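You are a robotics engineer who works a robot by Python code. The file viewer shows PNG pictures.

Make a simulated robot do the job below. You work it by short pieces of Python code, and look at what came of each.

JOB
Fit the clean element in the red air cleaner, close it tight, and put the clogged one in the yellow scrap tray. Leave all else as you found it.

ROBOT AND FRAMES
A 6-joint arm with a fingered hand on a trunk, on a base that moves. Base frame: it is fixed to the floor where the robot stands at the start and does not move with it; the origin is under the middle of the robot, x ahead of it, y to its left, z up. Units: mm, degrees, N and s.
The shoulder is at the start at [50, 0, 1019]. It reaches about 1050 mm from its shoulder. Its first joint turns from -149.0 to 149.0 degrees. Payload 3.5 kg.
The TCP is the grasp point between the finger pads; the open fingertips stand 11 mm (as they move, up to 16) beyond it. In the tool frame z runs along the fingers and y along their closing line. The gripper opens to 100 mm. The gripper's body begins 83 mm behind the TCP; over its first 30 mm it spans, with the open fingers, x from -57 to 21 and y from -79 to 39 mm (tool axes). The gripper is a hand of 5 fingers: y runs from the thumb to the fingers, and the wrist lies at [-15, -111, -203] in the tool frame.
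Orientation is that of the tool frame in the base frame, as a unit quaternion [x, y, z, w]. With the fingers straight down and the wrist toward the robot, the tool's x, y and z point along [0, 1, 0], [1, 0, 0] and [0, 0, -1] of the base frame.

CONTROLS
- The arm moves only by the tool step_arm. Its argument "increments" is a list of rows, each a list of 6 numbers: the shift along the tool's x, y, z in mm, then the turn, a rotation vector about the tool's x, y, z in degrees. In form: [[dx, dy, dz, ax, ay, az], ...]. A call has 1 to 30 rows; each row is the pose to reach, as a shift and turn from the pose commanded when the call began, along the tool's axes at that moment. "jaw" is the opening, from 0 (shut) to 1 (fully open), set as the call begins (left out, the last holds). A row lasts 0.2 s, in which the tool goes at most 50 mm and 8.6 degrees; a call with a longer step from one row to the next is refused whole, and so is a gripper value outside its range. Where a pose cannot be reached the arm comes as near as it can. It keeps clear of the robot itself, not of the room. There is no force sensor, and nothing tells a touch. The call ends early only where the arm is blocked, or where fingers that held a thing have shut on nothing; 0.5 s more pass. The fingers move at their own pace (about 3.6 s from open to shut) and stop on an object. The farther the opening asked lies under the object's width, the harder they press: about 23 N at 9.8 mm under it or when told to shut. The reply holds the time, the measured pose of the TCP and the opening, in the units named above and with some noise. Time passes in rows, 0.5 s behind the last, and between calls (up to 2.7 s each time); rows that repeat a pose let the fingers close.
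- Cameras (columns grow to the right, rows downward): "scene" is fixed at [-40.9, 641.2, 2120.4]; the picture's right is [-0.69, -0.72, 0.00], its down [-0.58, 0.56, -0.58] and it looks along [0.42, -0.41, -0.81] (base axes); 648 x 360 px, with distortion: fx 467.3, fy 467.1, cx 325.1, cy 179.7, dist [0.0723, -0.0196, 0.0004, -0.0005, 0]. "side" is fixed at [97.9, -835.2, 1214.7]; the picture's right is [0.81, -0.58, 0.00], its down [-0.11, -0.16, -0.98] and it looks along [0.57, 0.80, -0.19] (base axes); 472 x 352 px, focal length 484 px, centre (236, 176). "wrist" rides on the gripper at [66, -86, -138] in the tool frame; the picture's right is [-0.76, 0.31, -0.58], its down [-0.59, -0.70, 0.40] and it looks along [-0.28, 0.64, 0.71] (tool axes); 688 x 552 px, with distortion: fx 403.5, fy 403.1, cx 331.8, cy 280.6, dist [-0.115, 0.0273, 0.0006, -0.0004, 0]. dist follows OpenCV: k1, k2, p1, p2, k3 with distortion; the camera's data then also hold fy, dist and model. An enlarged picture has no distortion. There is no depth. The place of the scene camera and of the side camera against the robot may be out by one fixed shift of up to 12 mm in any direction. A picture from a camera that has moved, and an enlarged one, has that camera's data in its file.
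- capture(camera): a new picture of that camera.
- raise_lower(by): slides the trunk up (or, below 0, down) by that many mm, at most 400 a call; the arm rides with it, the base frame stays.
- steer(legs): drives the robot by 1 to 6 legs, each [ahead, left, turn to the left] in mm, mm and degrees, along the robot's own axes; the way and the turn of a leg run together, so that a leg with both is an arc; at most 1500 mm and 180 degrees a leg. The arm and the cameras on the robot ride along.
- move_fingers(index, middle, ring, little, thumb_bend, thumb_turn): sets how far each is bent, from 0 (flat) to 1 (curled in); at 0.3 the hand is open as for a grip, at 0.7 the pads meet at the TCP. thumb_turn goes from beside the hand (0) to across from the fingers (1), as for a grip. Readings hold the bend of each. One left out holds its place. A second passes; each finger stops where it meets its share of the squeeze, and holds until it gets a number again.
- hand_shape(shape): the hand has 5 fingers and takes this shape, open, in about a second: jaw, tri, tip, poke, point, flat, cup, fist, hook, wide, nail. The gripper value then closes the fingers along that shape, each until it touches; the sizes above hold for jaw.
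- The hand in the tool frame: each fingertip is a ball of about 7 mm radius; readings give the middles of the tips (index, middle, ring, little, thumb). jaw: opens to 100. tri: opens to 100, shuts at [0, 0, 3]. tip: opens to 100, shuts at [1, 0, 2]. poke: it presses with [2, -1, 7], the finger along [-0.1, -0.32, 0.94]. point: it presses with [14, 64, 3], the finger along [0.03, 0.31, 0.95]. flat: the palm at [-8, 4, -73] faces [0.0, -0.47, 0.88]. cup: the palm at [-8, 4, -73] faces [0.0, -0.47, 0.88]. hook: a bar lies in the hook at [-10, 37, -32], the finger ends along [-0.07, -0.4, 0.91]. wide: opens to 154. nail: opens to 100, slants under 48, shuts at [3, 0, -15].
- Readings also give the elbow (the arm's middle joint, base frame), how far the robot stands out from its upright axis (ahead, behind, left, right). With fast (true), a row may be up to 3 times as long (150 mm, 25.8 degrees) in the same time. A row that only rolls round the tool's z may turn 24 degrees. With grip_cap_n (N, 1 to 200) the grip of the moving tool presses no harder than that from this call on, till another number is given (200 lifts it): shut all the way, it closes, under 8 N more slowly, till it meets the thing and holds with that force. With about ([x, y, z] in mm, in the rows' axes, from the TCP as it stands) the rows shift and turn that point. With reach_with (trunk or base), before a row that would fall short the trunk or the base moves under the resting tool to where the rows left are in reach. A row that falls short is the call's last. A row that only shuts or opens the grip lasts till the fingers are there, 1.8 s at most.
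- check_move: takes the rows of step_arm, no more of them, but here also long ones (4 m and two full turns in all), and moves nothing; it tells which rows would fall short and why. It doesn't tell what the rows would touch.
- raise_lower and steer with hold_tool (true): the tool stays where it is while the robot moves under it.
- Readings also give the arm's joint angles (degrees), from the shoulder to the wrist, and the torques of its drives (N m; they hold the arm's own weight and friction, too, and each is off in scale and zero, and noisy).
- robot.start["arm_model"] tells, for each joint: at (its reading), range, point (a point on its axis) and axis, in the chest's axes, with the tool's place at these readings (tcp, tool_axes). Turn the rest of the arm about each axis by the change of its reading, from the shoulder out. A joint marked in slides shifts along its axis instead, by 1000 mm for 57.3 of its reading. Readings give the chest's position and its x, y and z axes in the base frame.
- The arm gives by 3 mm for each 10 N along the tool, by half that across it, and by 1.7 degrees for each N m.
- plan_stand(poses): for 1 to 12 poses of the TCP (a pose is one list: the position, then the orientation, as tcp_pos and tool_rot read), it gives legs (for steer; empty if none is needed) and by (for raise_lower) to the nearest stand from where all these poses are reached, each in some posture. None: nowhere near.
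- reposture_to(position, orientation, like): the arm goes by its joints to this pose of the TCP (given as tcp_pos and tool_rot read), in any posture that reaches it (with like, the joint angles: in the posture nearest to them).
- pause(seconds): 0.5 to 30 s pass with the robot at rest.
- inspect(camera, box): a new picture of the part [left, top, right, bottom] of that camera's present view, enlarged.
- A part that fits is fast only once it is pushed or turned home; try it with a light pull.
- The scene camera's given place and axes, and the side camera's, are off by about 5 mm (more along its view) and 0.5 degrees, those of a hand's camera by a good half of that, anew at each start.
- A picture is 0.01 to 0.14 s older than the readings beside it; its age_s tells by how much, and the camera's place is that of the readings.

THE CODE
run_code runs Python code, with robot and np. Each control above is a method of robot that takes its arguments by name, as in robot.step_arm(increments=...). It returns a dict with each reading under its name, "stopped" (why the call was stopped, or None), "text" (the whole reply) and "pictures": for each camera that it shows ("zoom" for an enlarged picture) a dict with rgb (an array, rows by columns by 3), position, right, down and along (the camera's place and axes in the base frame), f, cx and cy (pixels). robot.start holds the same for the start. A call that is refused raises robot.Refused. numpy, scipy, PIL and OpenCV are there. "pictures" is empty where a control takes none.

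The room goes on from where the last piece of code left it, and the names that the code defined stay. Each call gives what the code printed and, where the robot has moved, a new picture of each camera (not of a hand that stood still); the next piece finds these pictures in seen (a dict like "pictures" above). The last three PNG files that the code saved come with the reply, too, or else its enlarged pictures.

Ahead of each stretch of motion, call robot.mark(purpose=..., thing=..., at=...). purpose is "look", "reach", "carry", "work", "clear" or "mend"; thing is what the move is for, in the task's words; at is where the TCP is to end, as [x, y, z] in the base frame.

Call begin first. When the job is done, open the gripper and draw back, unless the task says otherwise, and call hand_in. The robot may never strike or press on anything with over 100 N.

Request:
begin()

```text
The code runs in /workdir/runs/start0.
t: 0.0
tcp_pos: [524.8, -524.6, 1165.6]
tool_rot: [0.707, 0.708, 0.001, 0.0]
opening: 99.8
shape: jaw
bend: [0.3, 0.3, 0.3, 0.3, 0.3, 0.98]
fingertips: [[6.8, 55.3, 0.6], [-11.0, 57.2, 3.7], [-27.6, 57.2, 0.7], [-42.9, 52.5, -20.2], [-0.2, -57.6, 4.3]]
joint angles: [55.8, 118.3, 0.0, 14.9, 30.0, -94.6, -47.0]
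joint torques: [-0.04, 19.9, -0.06, 13.39, 0.51, 0.64, -0.01]
elbow: [366.6, -467.2, 1322.9]
trunk travel left (down, up): [-514.0, 196.0]
robot x, y, heading: [-1.7, -2.6, -0.1]
stands out: [597.0, 310.0, 310.0, 592.0]
chest position: [-1.8, -0.9, 1020.3]
chest axes: [[1.0, 0.0, 0.001], [0.0, 1.0, 0.0005], [-0.001, -0.0005, 1.0]]
at 0 s; pictures: scene, wrist, side
```

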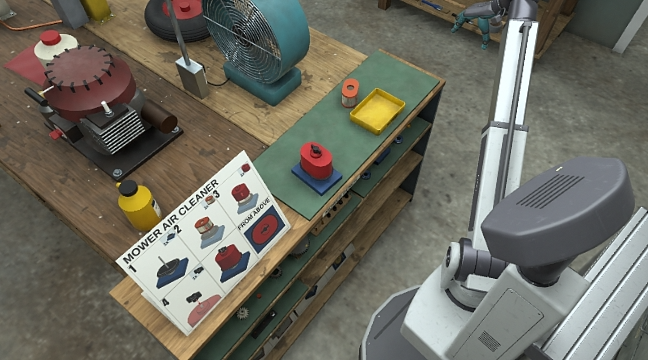

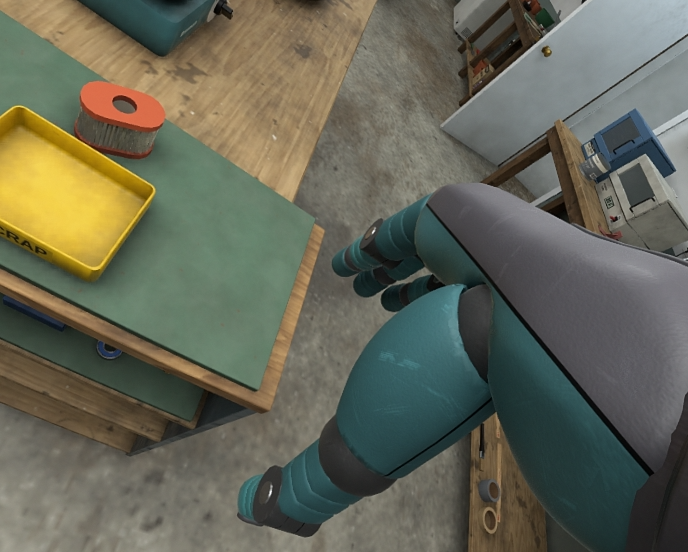

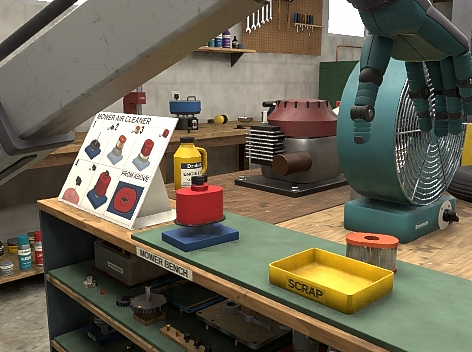

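```python
from PIL import Image
def zoom(cam, box, name=None):
    r = robot.inspect(camera=cam, box=box)
    p = r['pictures']['zoom']
    if name: Image.fromarray(p['rgb']).save(name)
    return p
z1=zoom('scene',[110,140,300,340],'a.png')
z2=zoom('side',[50,105,190,235],'b.png')
z3=zoom('side',[150,165,250,260],'c.png')
print(z1['rgb'].shape, {k:v for k,v in z1.items() if k!='rgb'})
print(robot.start.keys())
print(robot.start['arm_model'])
```

```text
(359, 648, 3) {'position': array([ -40.9,  641.2, 2120.4]), 'right': array([-0.6936, -0.7203,  0.    ]), 'down': array([-0.5844,  0.5627, -0.5846]), 'along': array([ 0.4211, -0.4055, -0.8113]), 'f': 845.2, 'cx': 537.9, 'cy': 71.7, 'age_s': 0.135}
dict_keys(['stopped', 'text', 't', 'tcp_pos', 'tool_rot', 'opening', 'shape', 'bend', 'fingertips', 'joint angles', 'joint torques', 'elbow', 'trunk travel left (down, up)', 'robot x, y, heading', 'stands out', 'chest position', 'chest axes', 'pictures', 'arm_model'])
{'at': [55.81, 118.29, 0.0, 14.87, 29.96, -94.62, -46.95], 'range': [[-147.0, 147.0], [38.0, 138.0], [0.0, 0.0], [0.0, 19.0], [-164.0, 164.0], [-115.0, 115.0], [-172.0, 172.0]], 'point': [[50.9, 0.5, -129.7], [51.0, 0.5, 0.3], [229.3, -261.6, 170.8], [367.7, -465.1, 303.3], [367.7, -465.1, 303.3], [417.2, -537.9, 350.7], [456.3, -538.0, 298.7]], 'axis': [[-0.001, -0.0005, -1.0], [-0.8272, -0.5619, 0.0011], [0.0, 0.0, 0.0], [0.4952, -0.7282, 0.4739], [0.4952, -0.7282, 0.4739], [-0.5841, -0.6828, -0.4388], [0.6011, -0.0007, -0.7992]], 'slides': [False, False, False, True, False, False, False], 'tcp': [528.3, -523.1, 147.6], 'tool_axes': [[0.0002, 1.0, -0.0007], [1.0, -0.0002, -0.0009], [-0.0009, -0.0007, -1.0]]}
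at 0 s; pictures: a.png, b.png, c.png
```

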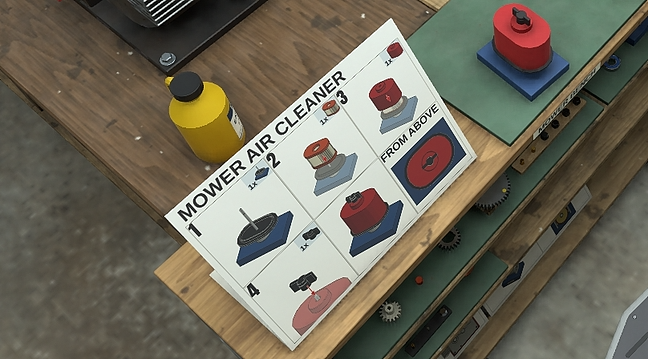

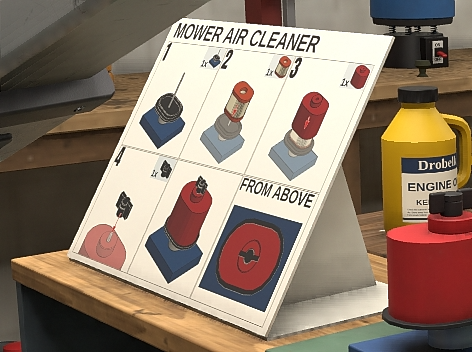

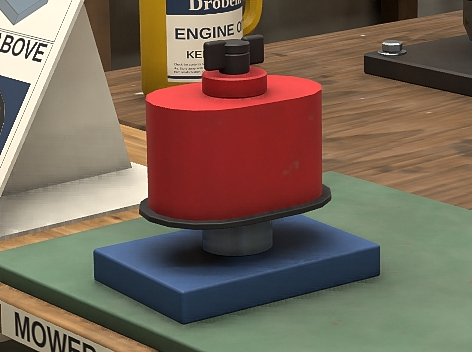

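```python
z1=zoom('scene',[150,225,260,290],'a.png')
z2=zoom('scene',[180,180,290,245],'b.png')
z3=zoom('scene',[165,270,275,335],'c.png')
```

```text
at 0 s; pictures: a.png, b.png, c.png
```

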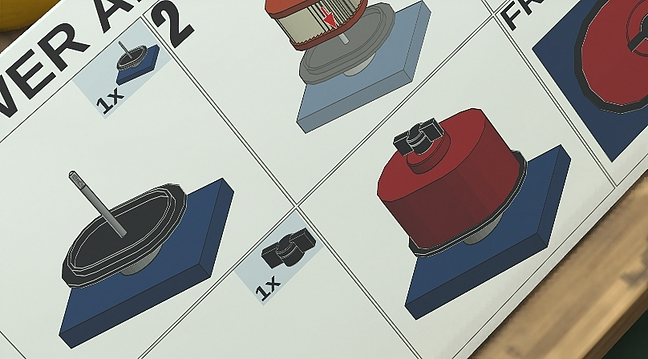

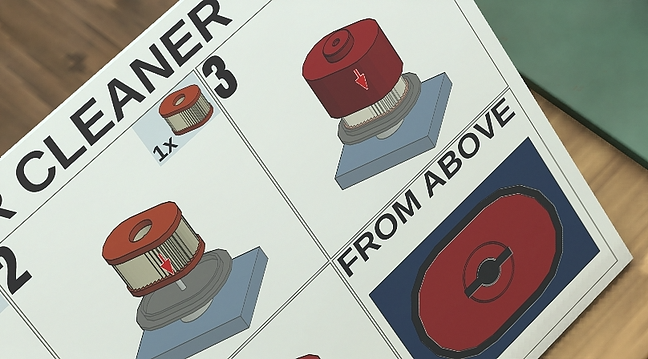

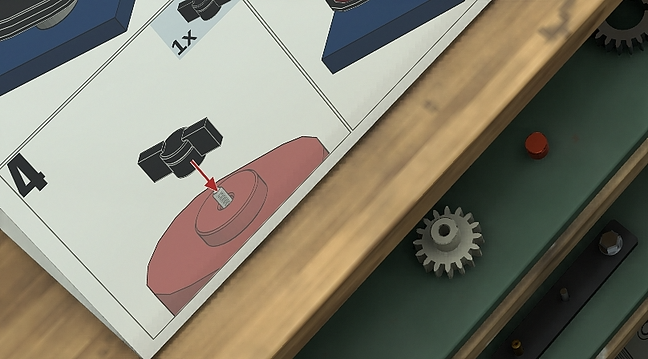

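```python
S1=zoom('scene',[262,135,370,195],'a.png')
S2=zoom('scene',[320,73,428,133],'b.png')
D1=zoom('side',[160,168,240,228],'c.png')
for p in (S1,S2,D1): print({k:v for k,v in p.items() if k!='rgb'})
```

```text
{'position': array([ -40.9,  641.2, 2120.4]), 'right': array([-0.6936, -0.7203,  0.    ]), 'down': array([-0.5844,  0.5627, -0.5846]), 'along': array([ 0.4211, -0.4055, -0.8113]), 'f': 2798.1, 'cx': 378.0, 'cy': 267.4, 'age_s': 0.135}
{'position': array([ -40.9,  641.2, 2120.4]), 'right': array([-0.6936, -0.7203,  0.    ]), 'down': array([-0.5844,  0.5627, -0.5846]), 'along': array([ 0.4211, -0.4055, -0.8113]), 'f': 2809.4, 'cx': 31.0, 'cy': 639.2, 'age_s': 0.135}
{'position': array([  97.9, -835.2, 1214.7]), 'right': array([ 0.8127, -0.5827,  0.    ]), 'down': array([-0.1136, -0.1584, -0.9808]), 'along': array([ 0.5716,  0.7971, -0.1949]), 'f': 2836.9, 'cx': 447.2, 'cy': 46.9, 'age_s': 0.105}
at 0 s; pictures: a.png, b.png, c.png
```

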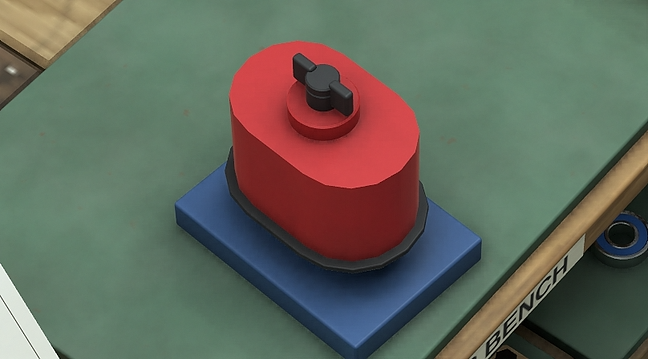

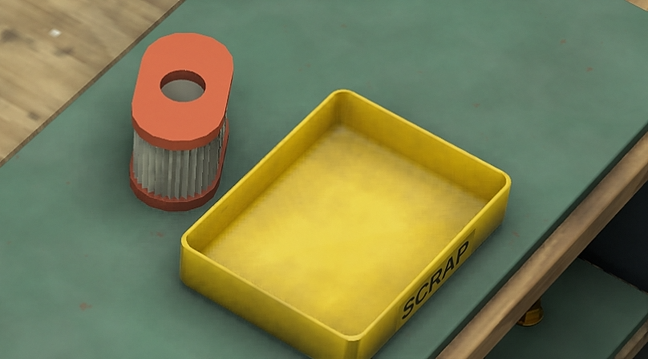

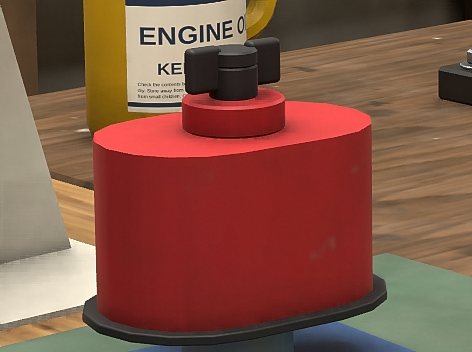

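```python
D2=zoom('side',[260,215,410,327],'a.png')
W1=zoom('wrist',[55,65,185,170],'b.png')
D3=zoom('side',[150,165,260,260],'c.png')
for p in (D2,W1,D3): print({k:v for k,v in p.items() if k!='rgb'})
print({k:v for k,v in robot.start['pictures']['wrist'].items() if k!='rgb'})
```

```text
{'position': array([  97.9, -835.2, 1214.7]), 'right': array([ 0.8127, -0.5827,  0.    ]), 'down': array([-0.1136, -0.1584, -0.9808]), 'along': array([ 0.5716,  0.7971, -0.1949]), 'f': 1519.7, 'cx': -75.1, 'cy': -122.6, 'age_s': 0.105}
{'position': array([ 438.2, -458.1, 1305. ]), 'right': array([ 0.3054, -0.7574,  0.5772]), 'down': array([-0.7028, -0.5883, -0.4   ]), 'along': array([ 0.6424, -0.2834, -0.712 ]), 'f': 1815.9, 'cx': 1359.7, 'cy': 1058.2, 'age_s': 0.134}
{'position': array([  97.9, -835.2, 1214.7]), 'right': array([ 0.8127, -0.5827,  0.    ]), 'down': array([-0.1136, -0.1584, -0.9808]), 'along': array([ 0.5716,  0.7971, -0.1949]), 'f': 1791.7, 'cx': 350.9, 'cy': 40.8, 'age_s': 0.105}
{'position': array([ 438.2, -458.1, 1305. ]), 'right': array([ 0.3054, -0.7574,  0.5772]), 'down': array([-0.7028, -0.5883, -0.4   ]), 'along': array([ 0.6424, -0.2834, -0.712 ]), 'f': 403.5, 'cx': 331.8, 'cy': 280.6, 'fy': 403.1, 'dist': array([-0.115 ,  0.0273,  0.0006, -0.0004,  0.    ]), 'model': 'radial', 'age_s': 0.134}
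at 0 s; pictures: a.png, b.png, c.png
```

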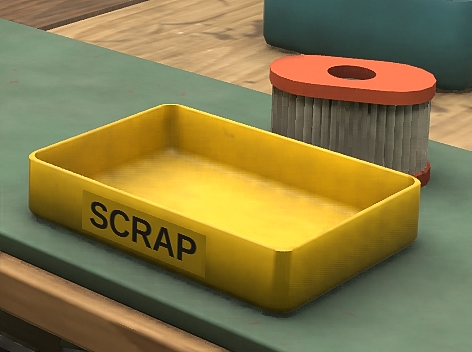

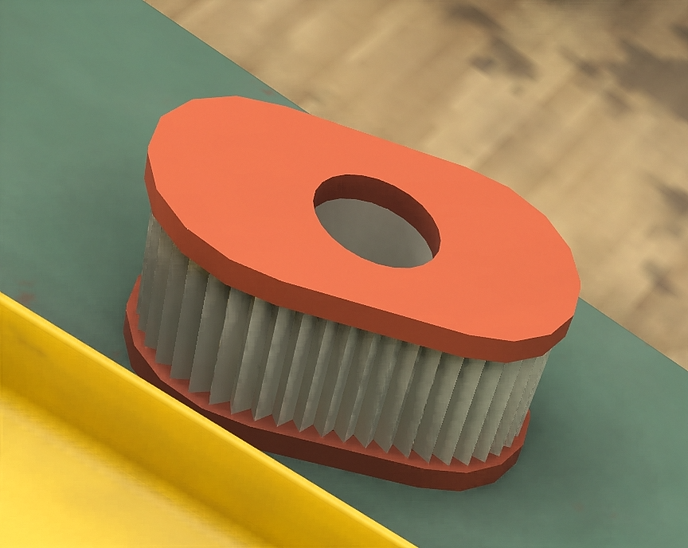

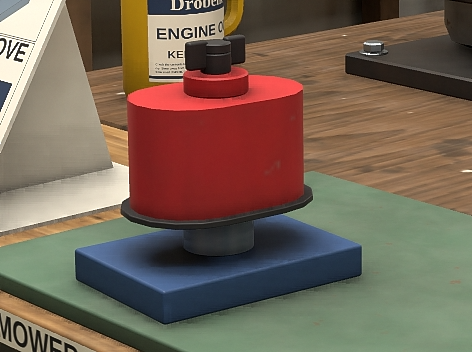

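```python
import cv2
from scipy.spatial.transform import Rotation as Rot
np.set_printoptions(precision=2, suppress=True, linewidth=150)
def ray(p,uv):
    if 'dist' in p:
        K=np.array([[p['f'],0,p['cx']],[0,p.get('fy',p['f']),p['cy']],[0,0,1]])
        x,y=cv2.undistortPoints(np.array([[uv]],float),K,np.array(p['dist'],float))[0,0]
    else:
        x=(uv[0]-p['cx'])/p['f']; y=(uv[1]-p['cy'])/p['f']
    d=np.array(p['along'])+x*np.array(p['right'])+y*np.array(p['down'])
    return np.array(p['position'],float), d/np.linalg.norm(d)
def tri(*obs):
    A=np.zeros((3,3));b=np.zeros(3);rs=[]
    for p,uv in obs:
        o,d=ray(p,uv);M=np.eye(3)-np.outer(d,d);A+=M;b+=M@o;rs.append((o,d))
    X=np.linalg.solve(A,b)
    return X,[round(float(np.linalg.norm(np.cross(X-o,d))),1) for o,d in rs]
def onz(p,uv,z):
    o,d=ray(p,uv);return o+d*(z-o[2])/d[2]
def proj(p,X):
    X=np.atleast_2d(X)-np.array(p['position'])
    c=np.stack([X@np.array(p['right']),X@np.array(p['down']),X@np.array(p['along'])],1)
    x=c[:,0]/c[:,2];y=c[:,1]/c[:,2]
    if 'dist' in p:
        k1,k2,p1,p2,k3=p['dist'];r2=x*x+y*y;s=1+k1*r2+k2*r2*r2+k3*r2**3
        x,y=x*s+2*p1*x*y+p2*(r2+2*x*x),y*s+p1*(r2+2*y*y)+2*p2*x*y
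    return np.stack([p['cx']+p['f']*x,p['cy']+p.get('fy',p['f'])*y],1)
print('nut top',tri((S1,(323,77)),(D1,(238,49))))
print('blue corners top')
print(tri((S1,(357,349)),(D3,(76,249))))
print(tri((S1,(481,240)),(D3,(164,293))))
print('elem hole',tri((S2,(183,86)),(D2,(352,72)),(W1,(377,221))))
print('elem hole',tri((S2,(183,86)),(D2,(352,72))))
print('elem hole',tri((S2,(183,86)),(W1,(377,221))))
print('elem hole',tri((D2,(352,72)),(W1,(377,221))))
W0=robot.start['pictures']['wrist'];S0=robot.start['pictures']['scene'];D0=robot.start['pictures']['side']
print('tray')
print(tri((S2,(181,240)),(D2,(166,104)),(W0,(18,106))))
print(tri((S2,(343,90)),(D2,(420,181)),(W0,(155,190))))
print(tri((S2,(511,179)),(D2,(283,251)),(W0,(92,273))))
print(tri((S2,(353,340)),(D2,(29,155))))
print('mat corner',tri((S0,(440,81)),(W0,(259,387))))
print('mat corner',tri((S0,(379,49)),(W0,(315,218))))
```

```text
nut top (array([ 630.99,   30.57, 1016.52]), [6.3, 6.3])
blue corners top
(array([558.76,  75.68, 893.27]), [6.1, 6.1])
(array([562.89, -21.51, 893.48]), [6.9, 6.9])
elem hole (array([ 794.27, -290.59,  937.93]), [11.2, 7.3, 8.5])
elem hole (array([ 798.13, -295.34,  936.66]), [8.0, 8.0])
elem hole (array([ 788.74, -288.11,  948.77]), [7.9, 7.9])
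elem hole (array([ 804.32, -279.78,  924.52]), [3.4, 3.4])
tray
(array([ 720.12, -216.88,  913.59]), [12.1, 8.6, 7.5])
(array([ 741.79, -378.52,  912.63]), [11.4, 7.0, 8.8])
(array([ 617.99, -393.44,  913.92]), [12.6, 7.9, 10.8])
(array([ 602.93, -237.72,  911.29]), [7.6, 7.6])
mat corner (array([ 612.53, -586.92,  910.76]), [3.8, 3.8])
mat corner (array([ 892.59, -557.81,  903.83]), [10.0, 10.0])
at 0 s; pictures: none, as the robot has not moved
```

```python
zt=1016.5
a=onz(S1,(297,55),zt);b=onz(S1,(350,93),zt);print('wing',a,b,np.linalg.norm(a-b),np.degrees(np.arctan2(*(a-b)[[1,0]])))
print('hub dia',np.linalg.norm(onz(S1,(306,78),zt)-onz(S1,(340,78),zt)))
d=np.dot(np.array([631,30,1000])-D1['position'],D1['along']);s=d/D1['f'];print('side mm/px',s)
print('boss dia',(285-182)*s,'hub',(258-217)*s,'nut h',(97-49)*s/0.98,'boss h',(127-98)*s/.98,'cover h',(333-155)*s/.97)
for uv in [(175,204),(357,349),(481,240)]: print(onz(S1,uv,893))
for uv in [(258,53),(392,177),(270,160),(380,75)]: print('cover',onz(S1,uv,986))
for uv in [(190,33),(175,141),(133,100),(232,80)]: print('el',onz(S2,uv,937))
H1=zoom('side',[330,0,472,160],'a.png')
H2=zoom('scene',[430,0,538,60],'b.png')
H3=zoom('wrist',[200,180,520,550],'c.png')
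```

```text
wing [ 657.98   26.06 1016.5 ] [ 620.8    23.81 1016.5 ] 37.25184169527296 3.458911733631302
hub dia 17.380474995962192
side mm/px 0.3652634601149142
boss dia 37.62213639183616 hub 14.975801864711482 nut h 17.890455189301917 boss h 10.808816676869908 cover h 67.02772773242755
[704.51  78.31 893.  ]
[565.52  72.68 893.  ]
[570.52 -25.43 893.  ]
cover [692.61  22.98 986.  ]
cover [584.    29.51 986.  ]
cover [635.41  67.   986.  ]
cover [636.98 -13.03 986.  ]
el [ 836.42 -339.3   937.  ]
el [ 777.18 -265.55  937.  ]
el [ 819.15 -272.29  937.  ]
el [ 789.77 -327.81  937.  ]
at 0 s; pictures: a.png, b.png, c.png
```

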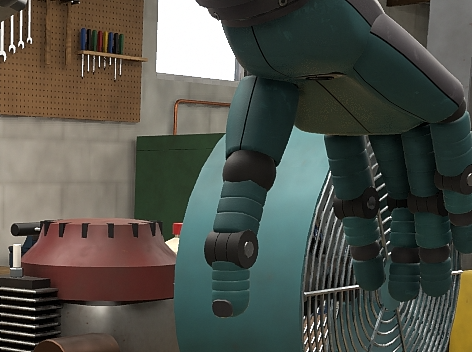

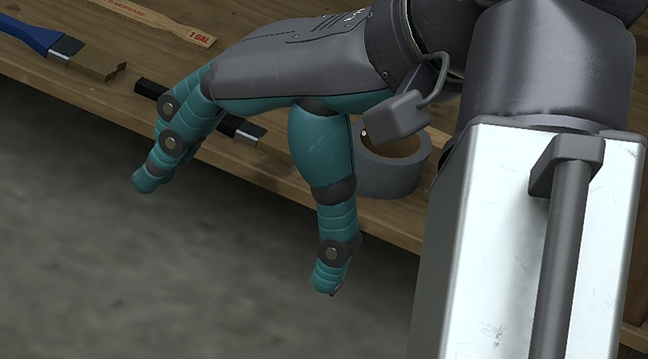

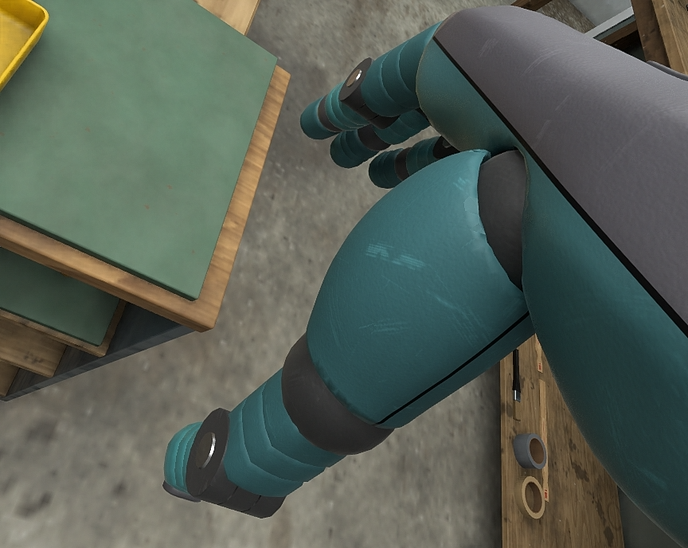

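```python
st=robot.start
def Rof(r): return Rot.from_quat(r['tool_rot']).as_matrix()
def tips(r): return np.array(r['tcp_pos'])+np.array(r['fingertips'])@Rof(r).T
for p in (H1,H2,H3): print(proj(p,tips(st)))
R0=np.array([[0,1,0],[1,0,0],[0,0,-1.]]).T
def Ry(yaw): return Rot.from_euler('z',yaw,degrees=True).as_matrix()@R0
cmdP=np.array(st['tcp_pos']);cmdR=Rof(st)
def row(P,R,P0=None,Rr=None):
    P0=cmdP if P0 is None else P0;Rr=cmdR if Rr is None else Rr
    return [float(v) for v in np.r_[Rr.T@(np.array(P)-P0),Rot.from_matrix(Rr.T@R).as_rotvec(degrees=True)]]
N=np.array([635,30,1010.])
rows=[row(N+[0,0,120],Ry(-87)),row(N,Ry(-87))]+[row(N,Ry(y)) for y in range(-60,121,30)]
r=robot.check_move(increments=rows);print(r['text'])
def pose(P,yaw): return [float(v) for v in np.r_[P,Rot.from_matrix(Ry(yaw)).as_quat()]]
r=robot.plan_stand(poses=[pose(N,y) for y in (-90,-45,0,45,90)]+[pose([800,-290,920],40),pose([670,-305,920],0),pose([650,-120,880],90),pose([750,-100,930],90)]);print(r['text'])
```

```text
[[361.6  275.74]
 [395.44 284.55]
 [427.51 281.18]
 [456.81 239.33]
 [223.49 299.5 ]]
[[136.68 215.93]
 [152.67 204.63]
 [172.52 186.62]
 [205.77 145.59]
 [317.81 314.81]]
[[321.17 121.17]
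 [352.14 148.95]
 [388.15 170.84]
 [454.64 183.44]
 [205.96 450.61]]
would fall short: row 1, 2, 8, 9 (row 1: joint 5 at its end (1 is at the shoulder); short by 24.0 mm and 4.0 degrees; the last pose is in reach with the trunk moved by 150.0 mm; with reach_with the robot looks for a place from which the rows are in reach)
fingertips at the last pose, as now bent (base frame): [[605.0, 75.0, 1010.0], [619.0, 85.0, 1006.0], [634.0, 94.0, 1010.0], [649.0, 98.0, 1031.0], [667.0, -20.0, 1007.0]]
legs: None
by: None
at 0 s; pictures: scene, wrist, side
```

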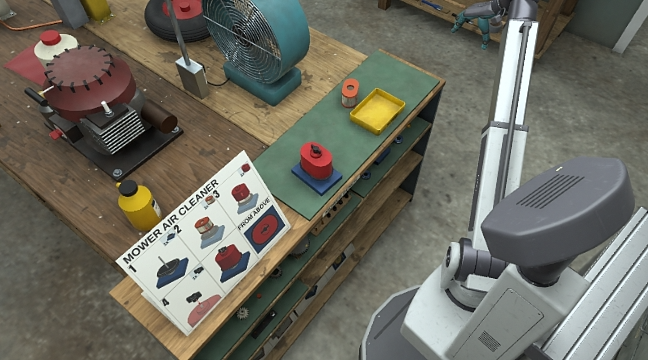

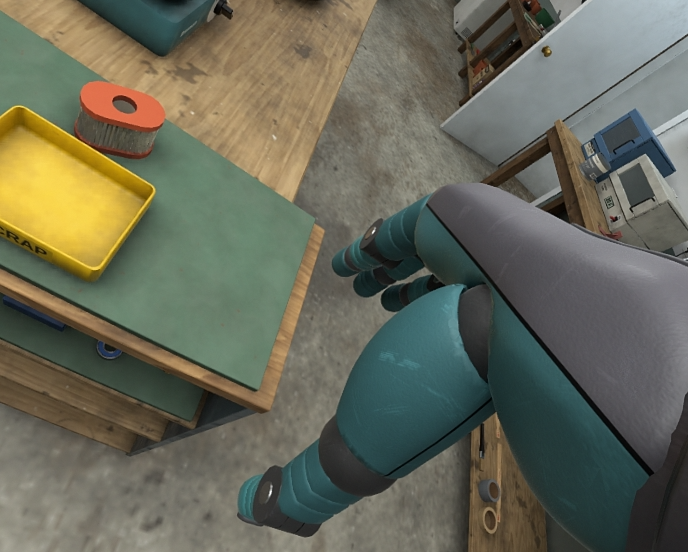

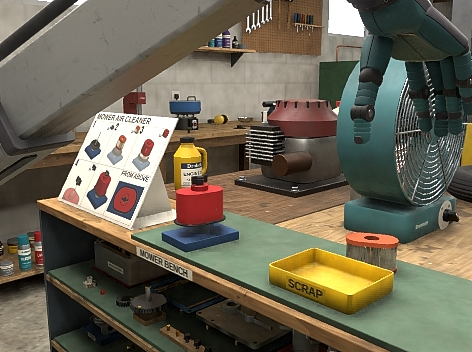

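```python
from scipy.optimize import least_squares
am=st['arm_model']
def fk(q,chest=np.array([-1.8,-0.9,1020.3])):
    T=np.eye(4)
    for i in range(7):
        ax=np.array(am['axis'][i]);pt=np.array(am['point'][i]);dq=q[i]-am['at'][i]
        if np.linalg.norm(ax)<.5: continue
        ax=ax/np.linalg.norm(ax);M=np.eye(4)
        if am['slides'][i]: M[:3,3]=ax*dq*1000/57.3
        else:
            R=Rot.from_rotvec(ax*np.radians(dq)).as_matrix();M[:3,:3]=R;M[:3,3]=pt-R@pt
        T=T@M
    return chest+T[:3,:3]@np.array(am['tcp'])+T[:3,3],T[:3,:3]@np.array(am['tool_axes']).T
def ik(P,R,chest,q0=None):
    q0=np.array([0,95,0,5,0,-70,0.]) if q0 is None else np.array(q0,float)
    def f(q):
        p,r=fk(q,np.array(chest));return np.r_[p-P,300*Rot.from_matrix(r.T@R).as_rotvec(),q[2]]
    s=least_squares(f,q0);return s.x
print(fk(st['joint angles']),ik(np.array(st['tcp_pos']),Rof(st),st['chest position']))
for ch in ([0,0,1020],[0,0,1170],[0,0,1210],[-40,0,1190]):
    print(ch)
    for P,y in [(N+[0,0,100],-87),(N,-87),(N,-45),(N,0),(N,45),(N,93),(N+[0,0,100],93),([805,-280,910],38),([805,-280,1050],38),([680,-295,920],0),([650,-120,880],90),([750,-100,930],90),([750,-100,930],-90)]:
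        print(P,y,ik(np.array(P),Ry(y),ch))
```

```text
(array([ 526.97, -524.26, 1168.35]), array([[-0.,  1., -0.],
       [ 1.,  0., -0.],
       [-0., -0., -1.]])) [ 56.03 118.12   0.    14.79  30.24 -94.59 -47.19]
[0, 0, 1020]
[ 635.   30. 1110.] -87 [ -13.94  116.83    0.      9.73  -41.75 -117.5    81.2 ]
[ 635.   30. 1010.] -87 [ -13.94  108.43    0.      7.53  -39.28 -111.11   87.19]
[ 635.   30. 1010.] -45 [-11.15 110.97   0.     3.42 -29.98 -88.4   50.91]
[ 635.   30. 1010.] 0 [ -1.75 112.22   0.     1.76  -1.06 -75.18   1.68]
[ 635.   30. 1010.] 45 [  6.62 110.41   0.     4.24  28.27 -85.84 -47.46]
[ 635.   30. 1010.] 93 [   7.62  107.58   -0.      9.16   39.13 -110.26  -87.5 ]
[ 635.   30. 1110.] 93 [   7.63  115.68    0.     11.27   41.39 -116.45  -81.8 ]
[805, -280, 910] 38 [ 28.11  96.93   0.    16.7   33.85 -81.6  -66.57]
[805, -280, 1050] 38 [ 28.12 106.93   0.    18.36  33.44 -89.94 -61.02]
[680, -295, 920] 0 [ 30.96  99.68  -0.     7.59  19.56 -67.98 -33.16]
[650, -120, 880] 90 [  20.68   95.5     0.     10.27   36.06 -106.71 -103.5 ]
[750, -100, 930] 90 [  16.52   98.65    0.     15.66   37.11 -106.78  -98.07]
[750, -100, 930] -90 [ -0.9   99.41  -0.    12.22 -37.39 -98.    85.05]
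[0, 0, 1170]
[ 635.   30. 1110.] -87 [ -13.95  103.87   -0.      6.73  -38.28 -107.56   90.21]
[ 635.   30. 1010.] -87 [-13.95  94.26  -0.     5.83 -36.84 -99.93  96.24]
[ 635.   30. 1010.] -45 [-11.16  94.89  -0.     1.49 -31.22 -74.53  59.17]
[ 635.   30. 1010.] 0 [ -1.76  95.21   0.    -0.3   -1.21 -58.17   2.05]
[ 635.   30. 1010.] 45 [  6.61  94.75  -0.     2.36  29.75 -72.12 -55.17]
[ 635.   30. 1010.] 93 [  7.61  94.05   0.     7.55  36.9  -99.58 -96.1 ]
[ 635.   30. 1110.] 93 [   7.62  103.21   -0.      8.4    38.21 -106.85  -90.37]
[805, -280, 910] 38 [ 28.1   85.75  -0.    16.5   35.32 -72.38 -73.06]
[805, -280, 1050] 38 [ 28.11  96.2    0.    16.64  33.91 -80.99 -66.98]
[680, -295, 920] 0 [ 30.95  85.55   0.     7.2   22.33 -54.76 -38.89]
[650, -120, 880] 90 [  20.67   82.46   -0.     10.43   34.54  -96.05 -111.16]
[750, -100, 930] 90 [  16.51   87.18   -0.     15.22   35.64  -97.53 -105.02]
[750, -100, 930] -90 [ -0.91  86.93   0.    11.75 -36.99 -88.05  92.6 ]
[0, 0, 1210]
[ 635.   30. 1110.] -87 [ -13.95  100.09   -0.      6.26  -37.61 -104.58   92.63]
[ 635.   30. 1010.] -87 [-13.95  90.32  -0.     5.74 -36.5  -96.77  98.62]
[ 635.   30. 1010.] -45 [-11.16  90.36  -0.     1.39 -31.96 -70.67  61.66]
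[ 635.   30. 1010.] 0 [ -1.76  90.38  -0.    -0.41  -1.28 -53.34   2.18]
[ 635.   30. 1010.] 45 [  6.61  90.35  -0.     2.26  30.55 -68.31 -57.52]
[ 635.   30. 1010.] 93 [  7.61  90.3   -0.     7.46  36.58 -96.57 -98.36]
[ 635.   30. 1110.] 93 [   7.62   99.6     0.      7.95   37.6  -104.    -92.67]
[805, -280, 910] 38 [ 28.1   82.79  -0.    16.74  35.91 -69.97 -74.88]
[805, -280, 1050] 38 [ 28.11  93.22  -0.    16.45  34.21 -78.53 -68.67]
[680, -295, 920] 0 [ 30.94  81.8   -0.     7.45  23.42 -51.31 -40.71]
[650, -120, 880] 90 [  20.67   79.06    0.     10.8    34.38  -93.24 -113.09]
[750, -100, 930] 90 [  16.51   84.12   -0.     15.4    35.44  -95.04 -106.81]
[750, -100, 930] -90 [ -0.91  83.6   -0.    11.94 -37.1  -85.39  94.61]
[-40, 0, 1190]
[ 635.   30. 1110.] -87 [ -13.05  101.27    0.      8.66  -37.82 -104.97   91.17]
[ 635.   30. 1010.] -87 [-13.06  92.15  -0.     8.   -36.71 -97.71  96.8 ]
[ 635.   30. 1010.] -45 [-10.34  92.44   0.     3.67 -31.34 -72.02  59.77]
[ 635.   30. 1010.] 0 [ -1.62  92.58  -0.     1.91  -1.15 -55.55   1.96]
[ 635.   30. 1010.] 45 [  6.14  92.37   0.     4.56  29.99 -69.83 -55.99]
[ 635.   30. 1010.] 93 [  7.14  92.05   0.     9.76  36.75 -97.69 -96.93]
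[ 635.   30. 1110.] 93 [   7.15  100.74    0.     10.39   37.79 -104.62  -91.57]
[805, -280, 910] 38 [ 26.75  84.52   0.    18.63  35.3  -70.6  -72.66]
[805, -280, 1050] 38 [ 26.76  94.51  -0.    18.56  33.76 -78.84 -66.8 ]
[680, -295, 920] 0 [ 29.1   84.01   0.     9.28  21.67 -52.65 -37.49]
[650, -120, 880] 90 [  19.5    81.25    0.     12.73   34.73  -94.39 -110.9 ]
[750, -100, 930] 90 [  15.68   85.86    0.     17.49   35.68  -95.97 -105.11]
[750, -100, 930] -90 [ -0.86  85.52  -0.    14.11 -37.03 -86.9   93.41]
at 0 s; pictures: none, as the robot has not moved
```

```python
for i in range(5):
    r=robot.capture(camera='wrist')
    print({k:v for k,v in r.items() if k in('t','tcp_pos','tool_rot')}, r['pictures']['wrist']['position'], r['pictures']['wrist']['along']*100)
print(r.keys(), r['text'])
print('card',tri((S0,(245,150)),(D0,(177,118))),tri((S0,(115,262)),(D0,(97,112))),tri((S0,(291,226)),(D0,(131,229))))
print('bottle',tri((S0,(127,186)),(D0,(187,138))))
for uv in [(253,163),(311,220),(379,49),(440,81),(276,106),(300,88),(228,78)]: print(uv,onz(S0,uv,875))
print('fan',onz(D0,(407,243),875),onz(D0,(345,228),875))
```

```text
{} [ 438.2 -458.1 1305. ] [ 64.24 -28.34 -71.2 ]
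{} [ 438.2 -458.1 1305. ] [ 64.24 -28.34 -71.2 ]
{} [ 438.2 -458.1 1305. ] [ 64.24 -28.34 -71.2 ]
{} [ 438.2 -458.1 1305. ] [ 64.24 -28.34 -71.2 ]
{} [ 438.2 -458.1 1305. ] [ 64.24 -28.34 -71.2 ]
dict_keys(['stopped', 'text', 'taken', 'pictures']) taken
card (array([ 691.54,  236.87, 1125.81]), [7.2, 7.2]) (array([ 637.83,  654.68, 1119.99]), [7.0, 7.0]) (array([548.09, 215.1 , 867.14]), [7.1, 7.1])
bottle (array([ 880.43,  516.61, 1036.18]), [8.2, 8.2])
(253, 163) [823.72 145.41 875.  ]
(311, 220) [525.11 156.64 875.  ]
(379, 49) [ 926.93 -596.43  875.  ]
(440, 81) [ 636.16 -624.02  875.  ]
(276, 106) [973.31 -83.56 875.  ]
(300, 88) [ 982.53 -211.47  875.  ]
(228, 78) [1215.31  -47.28  875.  ]
fan [ 963.86 -250.75  875.  ] [ 937.71 -101.51  875.  ]
at 0 s; pictures: none, as the robot has not moved
```

```python
from scipy.spatial.transform import Slerp
cmdP=np.array([524.8,-524.6,1165.6]);cmdR=Ry(0)
LOG=[]
def yawof(R): return np.degrees(np.arctan2(R[1,1],R[0,1]))
def rep(r):
    global last
    last=r;LOG.append(r)
    R=Rof(r)
    print('t',r['t'],'stop',r['stopped'],'tcp',r['tcp_pos'],'cmd',cmdP,'yaw %.1f'%yawof(R),'zax',R[:2,2]*57.3,'open',r['opening'],'bend',r['bend'])
    print('   tips',r['fingertips'],'\n   q',r['joint angles'],'tq',r['joint torques'],'chest',r['chest position'])
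def send(poses,**kw):
    global cmdP,cmdR
    rows=[row(P,R) for P,R in poses]
    r=robot.step_arm(increments=rows,**kw)
    if r['stopped']:
        print('STOPPED',r['text']);cmdP=np.array(r['tcp_pos']);cmdR=Rof(r)
    else: cmdP=np.array(poses[-1][0],float);cmdR=poses[-1][1]
    rep(r);return r
def path(wps,v=35,w=7,blend=2,start=None):
    """wps: (P,R[,v]) ; smooth timed path"""
    P0,Rr=(cmdP,cmdR) if start is None else start
    Ps=[np.array(P0,float)];Rs=[Rr];T=[0]
    for wp in wps:
        P=np.array(wp[0],float);R=wp[1] if np.ndim(wp[1]) else Ry(wp[1]);vv=wp[2] if len(wp)>2 else v
        dt=max(np.linalg.norm(P-Ps[-1])/vv,np.degrees(Rot.from_matrix(Rs[-1].T@R).magnitude())/w,.05)
        Ps.append(P);Rs.append(R);T.append(T[-1]+dt)
    Ps=np.array(Ps);T=np.array(T);sl=Slerp(T,Rot.from_matrix(Rs))
    n=int(np.ceil(T[-1]+blend-1e-6));out=[]
    for i in range(1,n+1):
        t=(T[-1]+blend)*i/n;ts=np.clip(np.linspace(t-blend,t,15),0,T[-1])
        out.append((np.array([np.interp(ts,T,Ps[:,k]).mean() for k in range(3)]),sl(ts).mean().as_matrix()))
    return out
robot.mark(purpose='reach',thing='wing nut of the air cleaner',at=[635,32,1012])
r=robot.raise_lower(by=70);cmdP=cmdP+[0,0,70];rep(r)
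WA=robot.capture(camera='wrist')['pictures']['wrist']
u=proj(WA,[804,-280,900])[0];WAe=zoom('wrist',[int(u[0]-60),int(u[1]-48),int(u[0]+60),int(u[1]+48)],'a.png')
r=robot.hand_shape(shape='tri');rep(r)
ps=path([([635,30,1105],-87)],v=38,blend=3);print(len(ps))
print(robot.check_move(increments=[row(*p) for p in ps])['text'])
```

```text
t 1.4 stop None tcp [525.8, -525.2, 1234.5] cmd [ 524.8 -524.6 1235.6] yaw 0.1 zax [0.16 0.16] open 99.8 bend [0.3, 0.3, 0.3, 0.3, 0.3, 0.98]
   tips [[6.8, 55.3, 0.6], [-11.0, 57.2, 3.7], [-27.6, 57.2, 0.7], [-42.9, 52.5, -20.2], [-0.2, -57.6, 4.3]] 
   q [55.9, 118.2, 0.0, 14.8, 30.0, -94.6, -47.0] tq [-0.12, 20.21, 0.04, 13.42, 0.55, 0.56, 0.04] chest [-1.8, 0.9, 1089.0]
t 2.3 stop None tcp [525.8, -525.2, 1235.0] cmd [ 524.8 -524.6 1235.6] yaw 0.1 zax [0.08 0.08] open 99.9 bend [0.31, 0.3, 0.92, 0.9, 0.29, 0.98]
   tips [[8.1, 54.4, 0.0], [-8.8, 57.0, 3.7], [-24.6, -15.7, -36.9], [-36.1, -11.8, -40.2], [-0.2, -57.6, 4.3]] 
   q [55.9, 118.3, 0.0, 14.9, 30.0, -94.6, -47.0] tq [-0.17, 20.05, -0.04, 13.13, 0.51, 0.61, 0.0] chest [-1.8, 0.9, 1089.0]
19
every row is in reach
fingertips at the last pose, as now bent (base frame): [[649.0, -24.0, 1106.0], [631.0, -27.0, 1102.0], [612.0, 46.0, 1143.0], [601.0, 41.0, 1146.0], [634.0, 89.0, 1103.0]]
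at 2 s; pictures: scene, wrist, side, a.png
```

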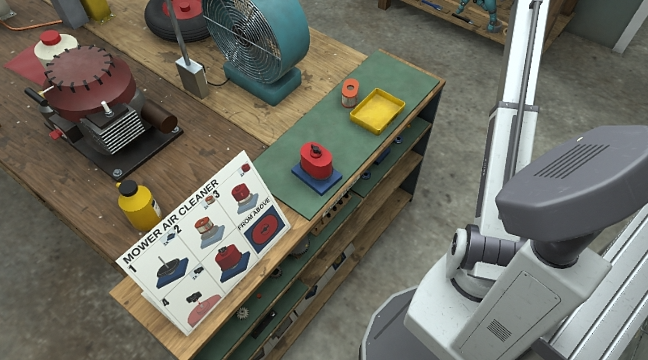

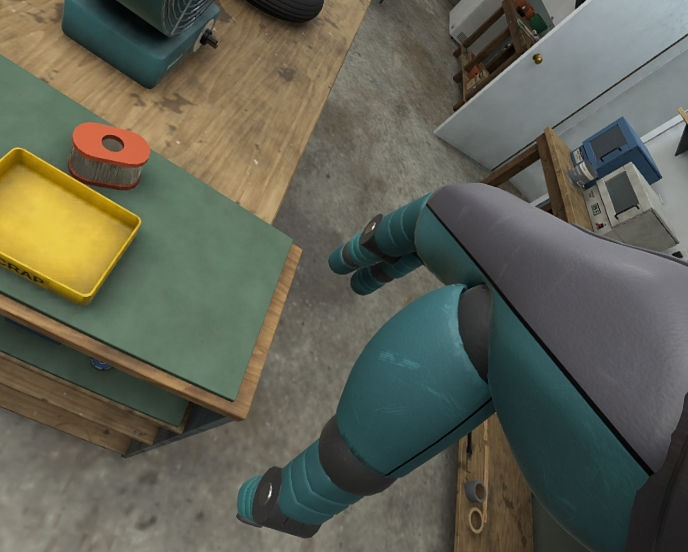

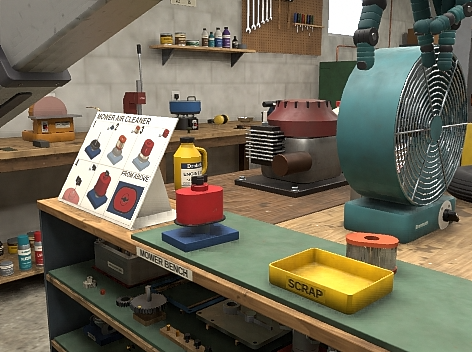

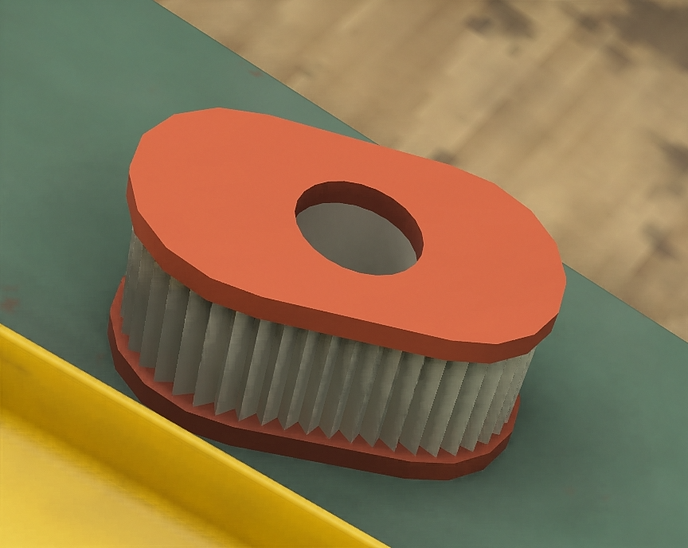

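```python
Rs=Rof(st);camP_t=Rs.T@(W0['position']-np.array(st['tcp_pos']));camR_t=Rs.T@np.stack([W0['right'],W0['down'],W0['along']],1)
print(camP_t,camR_t)
def wcam(P,R):
    A=R@camR_t;d={k:v for k,v in W0.items() if k!='rgb'};d.update(position=np.array(P)+R@camP_t,right=A[:,0],down=A[:,1],along=A[:,2]);return d
def zoomat(cam,X,w,name=None):
    p={'scene':S0,'side':D0}.get(cam) or robot.capture(camera='wrist')['pictures']['wrist']
    H,W=p['rgb'].shape[:2];u=proj(p,X)[0];h=w*H/W
    l=int(np.clip(u[0]-w/2,0,W-w));t=int(np.clip(u[1]-h/2,0,H-h))
    return zoom(cam,[l,t,int(l+w),int(t+h)],name)
r=send(ps,jaw=0.55)
A_w=zoomat('wrist',[635,32,985],260,'a.png');A_full=robot.capture(camera='wrist')['pictures']['wrist']
A_d=zoomat('side',[635,32,1060],110,'b.png')
A_s=zoomat('scene',[635,32,1060],130,'c.png');A_r=r
```

```text
[  66.82  -86.31 -139.43] [[-0.76 -0.59 -0.29]
 [ 0.31 -0.7   0.64]
 [-0.58  0.4   0.71]]
t 7.4 stop None tcp [636.9, 31.4, 1105.8] cmd [ 635.   30. 1105.] yaw -86.8 zax [0. 0.] open 54.7 bend [0.48, 0.48, 0.93, 0.96, 0.48, 1.0]
   tips [[8.9, 33.9, 4.0], [-9.1, 33.9, 4.1], [-24.0, -17.2, -39.7], [-33.7, -14.4, -49.0], [-0.1, -35.5, 2.7]] 
   q [-13.9, 110.6, 0.0, 8.3, -39.8, -112.8, 85.6] tq [-0.01, 16.93, 0.11, 9.67, -0.81, 0.22, 0.02] chest [-1.1, 0.6, 1088.2]
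at 7 s; pictures: scene, wrist, side, a.png, b.png, c.png
```

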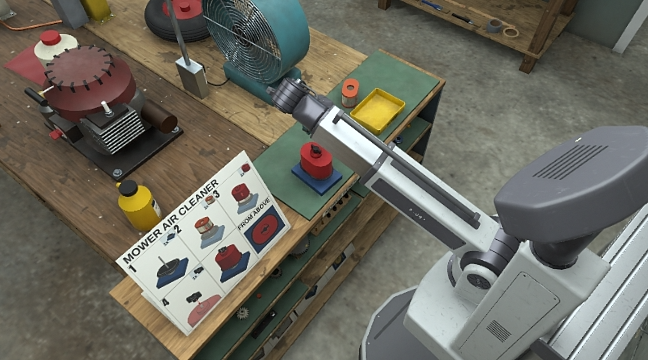

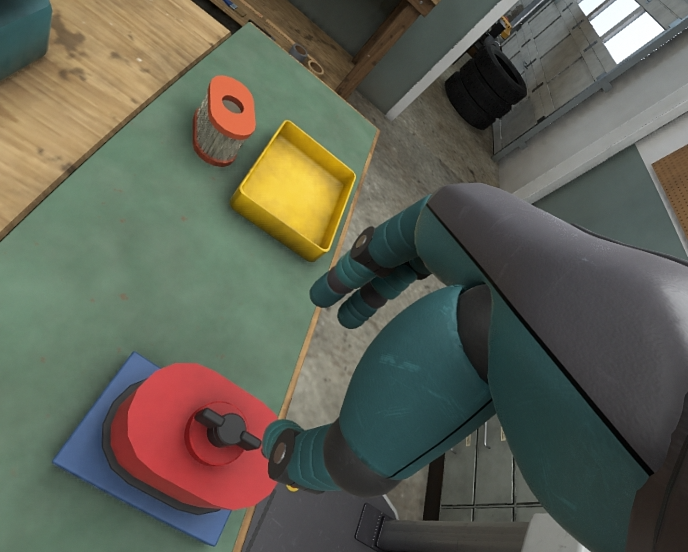

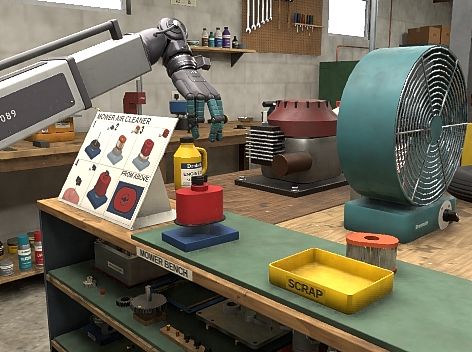

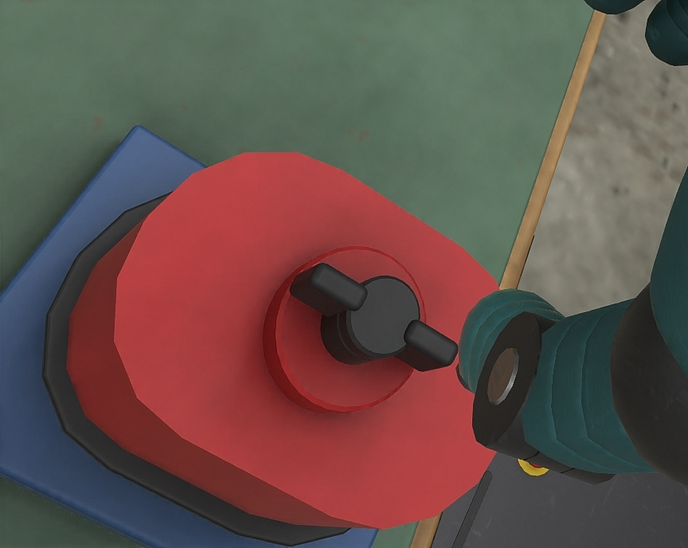

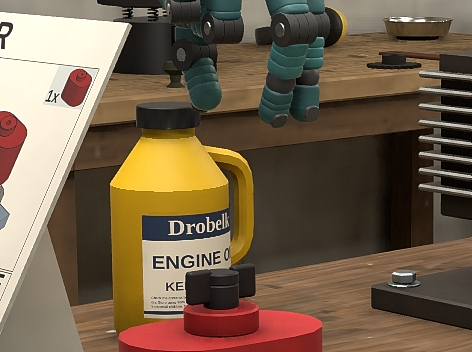

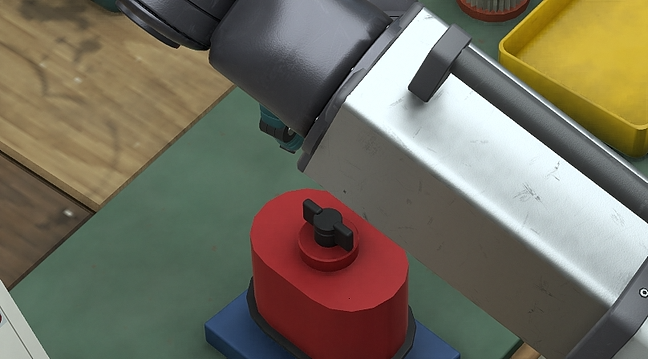

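```python
def overlay(p,name,balls=(),lines=(),sc=1,rad=7):
    im=cv2.resize(np.ascontiguousarray(p['rgb']),None,fx=sc,fy=sc,interpolation=cv2.INTER_CUBIC)
    for X in balls:
        u=(proj(p,X)[0]+.5)*sc-.5;d=np.dot(np.array(X)-p['position'],p['along'])
        cv2.circle(im,(int(u[0]*16),int(u[1]*16)),int(16*sc*rad*p['f']/d),(255,255,0),1,cv2.LINE_AA,4)
    for L in lines:
        u=(proj(p,L)+.5)*sc-.5;cv2.polylines(im,[(u*16).astype(np.int32)],False,(0,255,255),1,cv2.LINE_AA,4)
    Image.fromarray(im).save(name)
A_dt=zoomat('side',[635,32,1105],80)
overlay(A_dt,'a.png',tips(A_r),sc=2)
A_wt=zoom('wrist',[190,270,430,470]);overlay(A_wt,'b.png',tips(A_r),sc=1.5)
A_we=zoomat('wrist',[804,-280,900],140,'c.png')
print(tri((A_w,(381,316)),(D1,(238,49))))
```

```text
(array([ 632.3 ,   47.21, 1009.71]), [2.6, 2.6])
at 7 s; pictures: a.png, b.png, c.png
```

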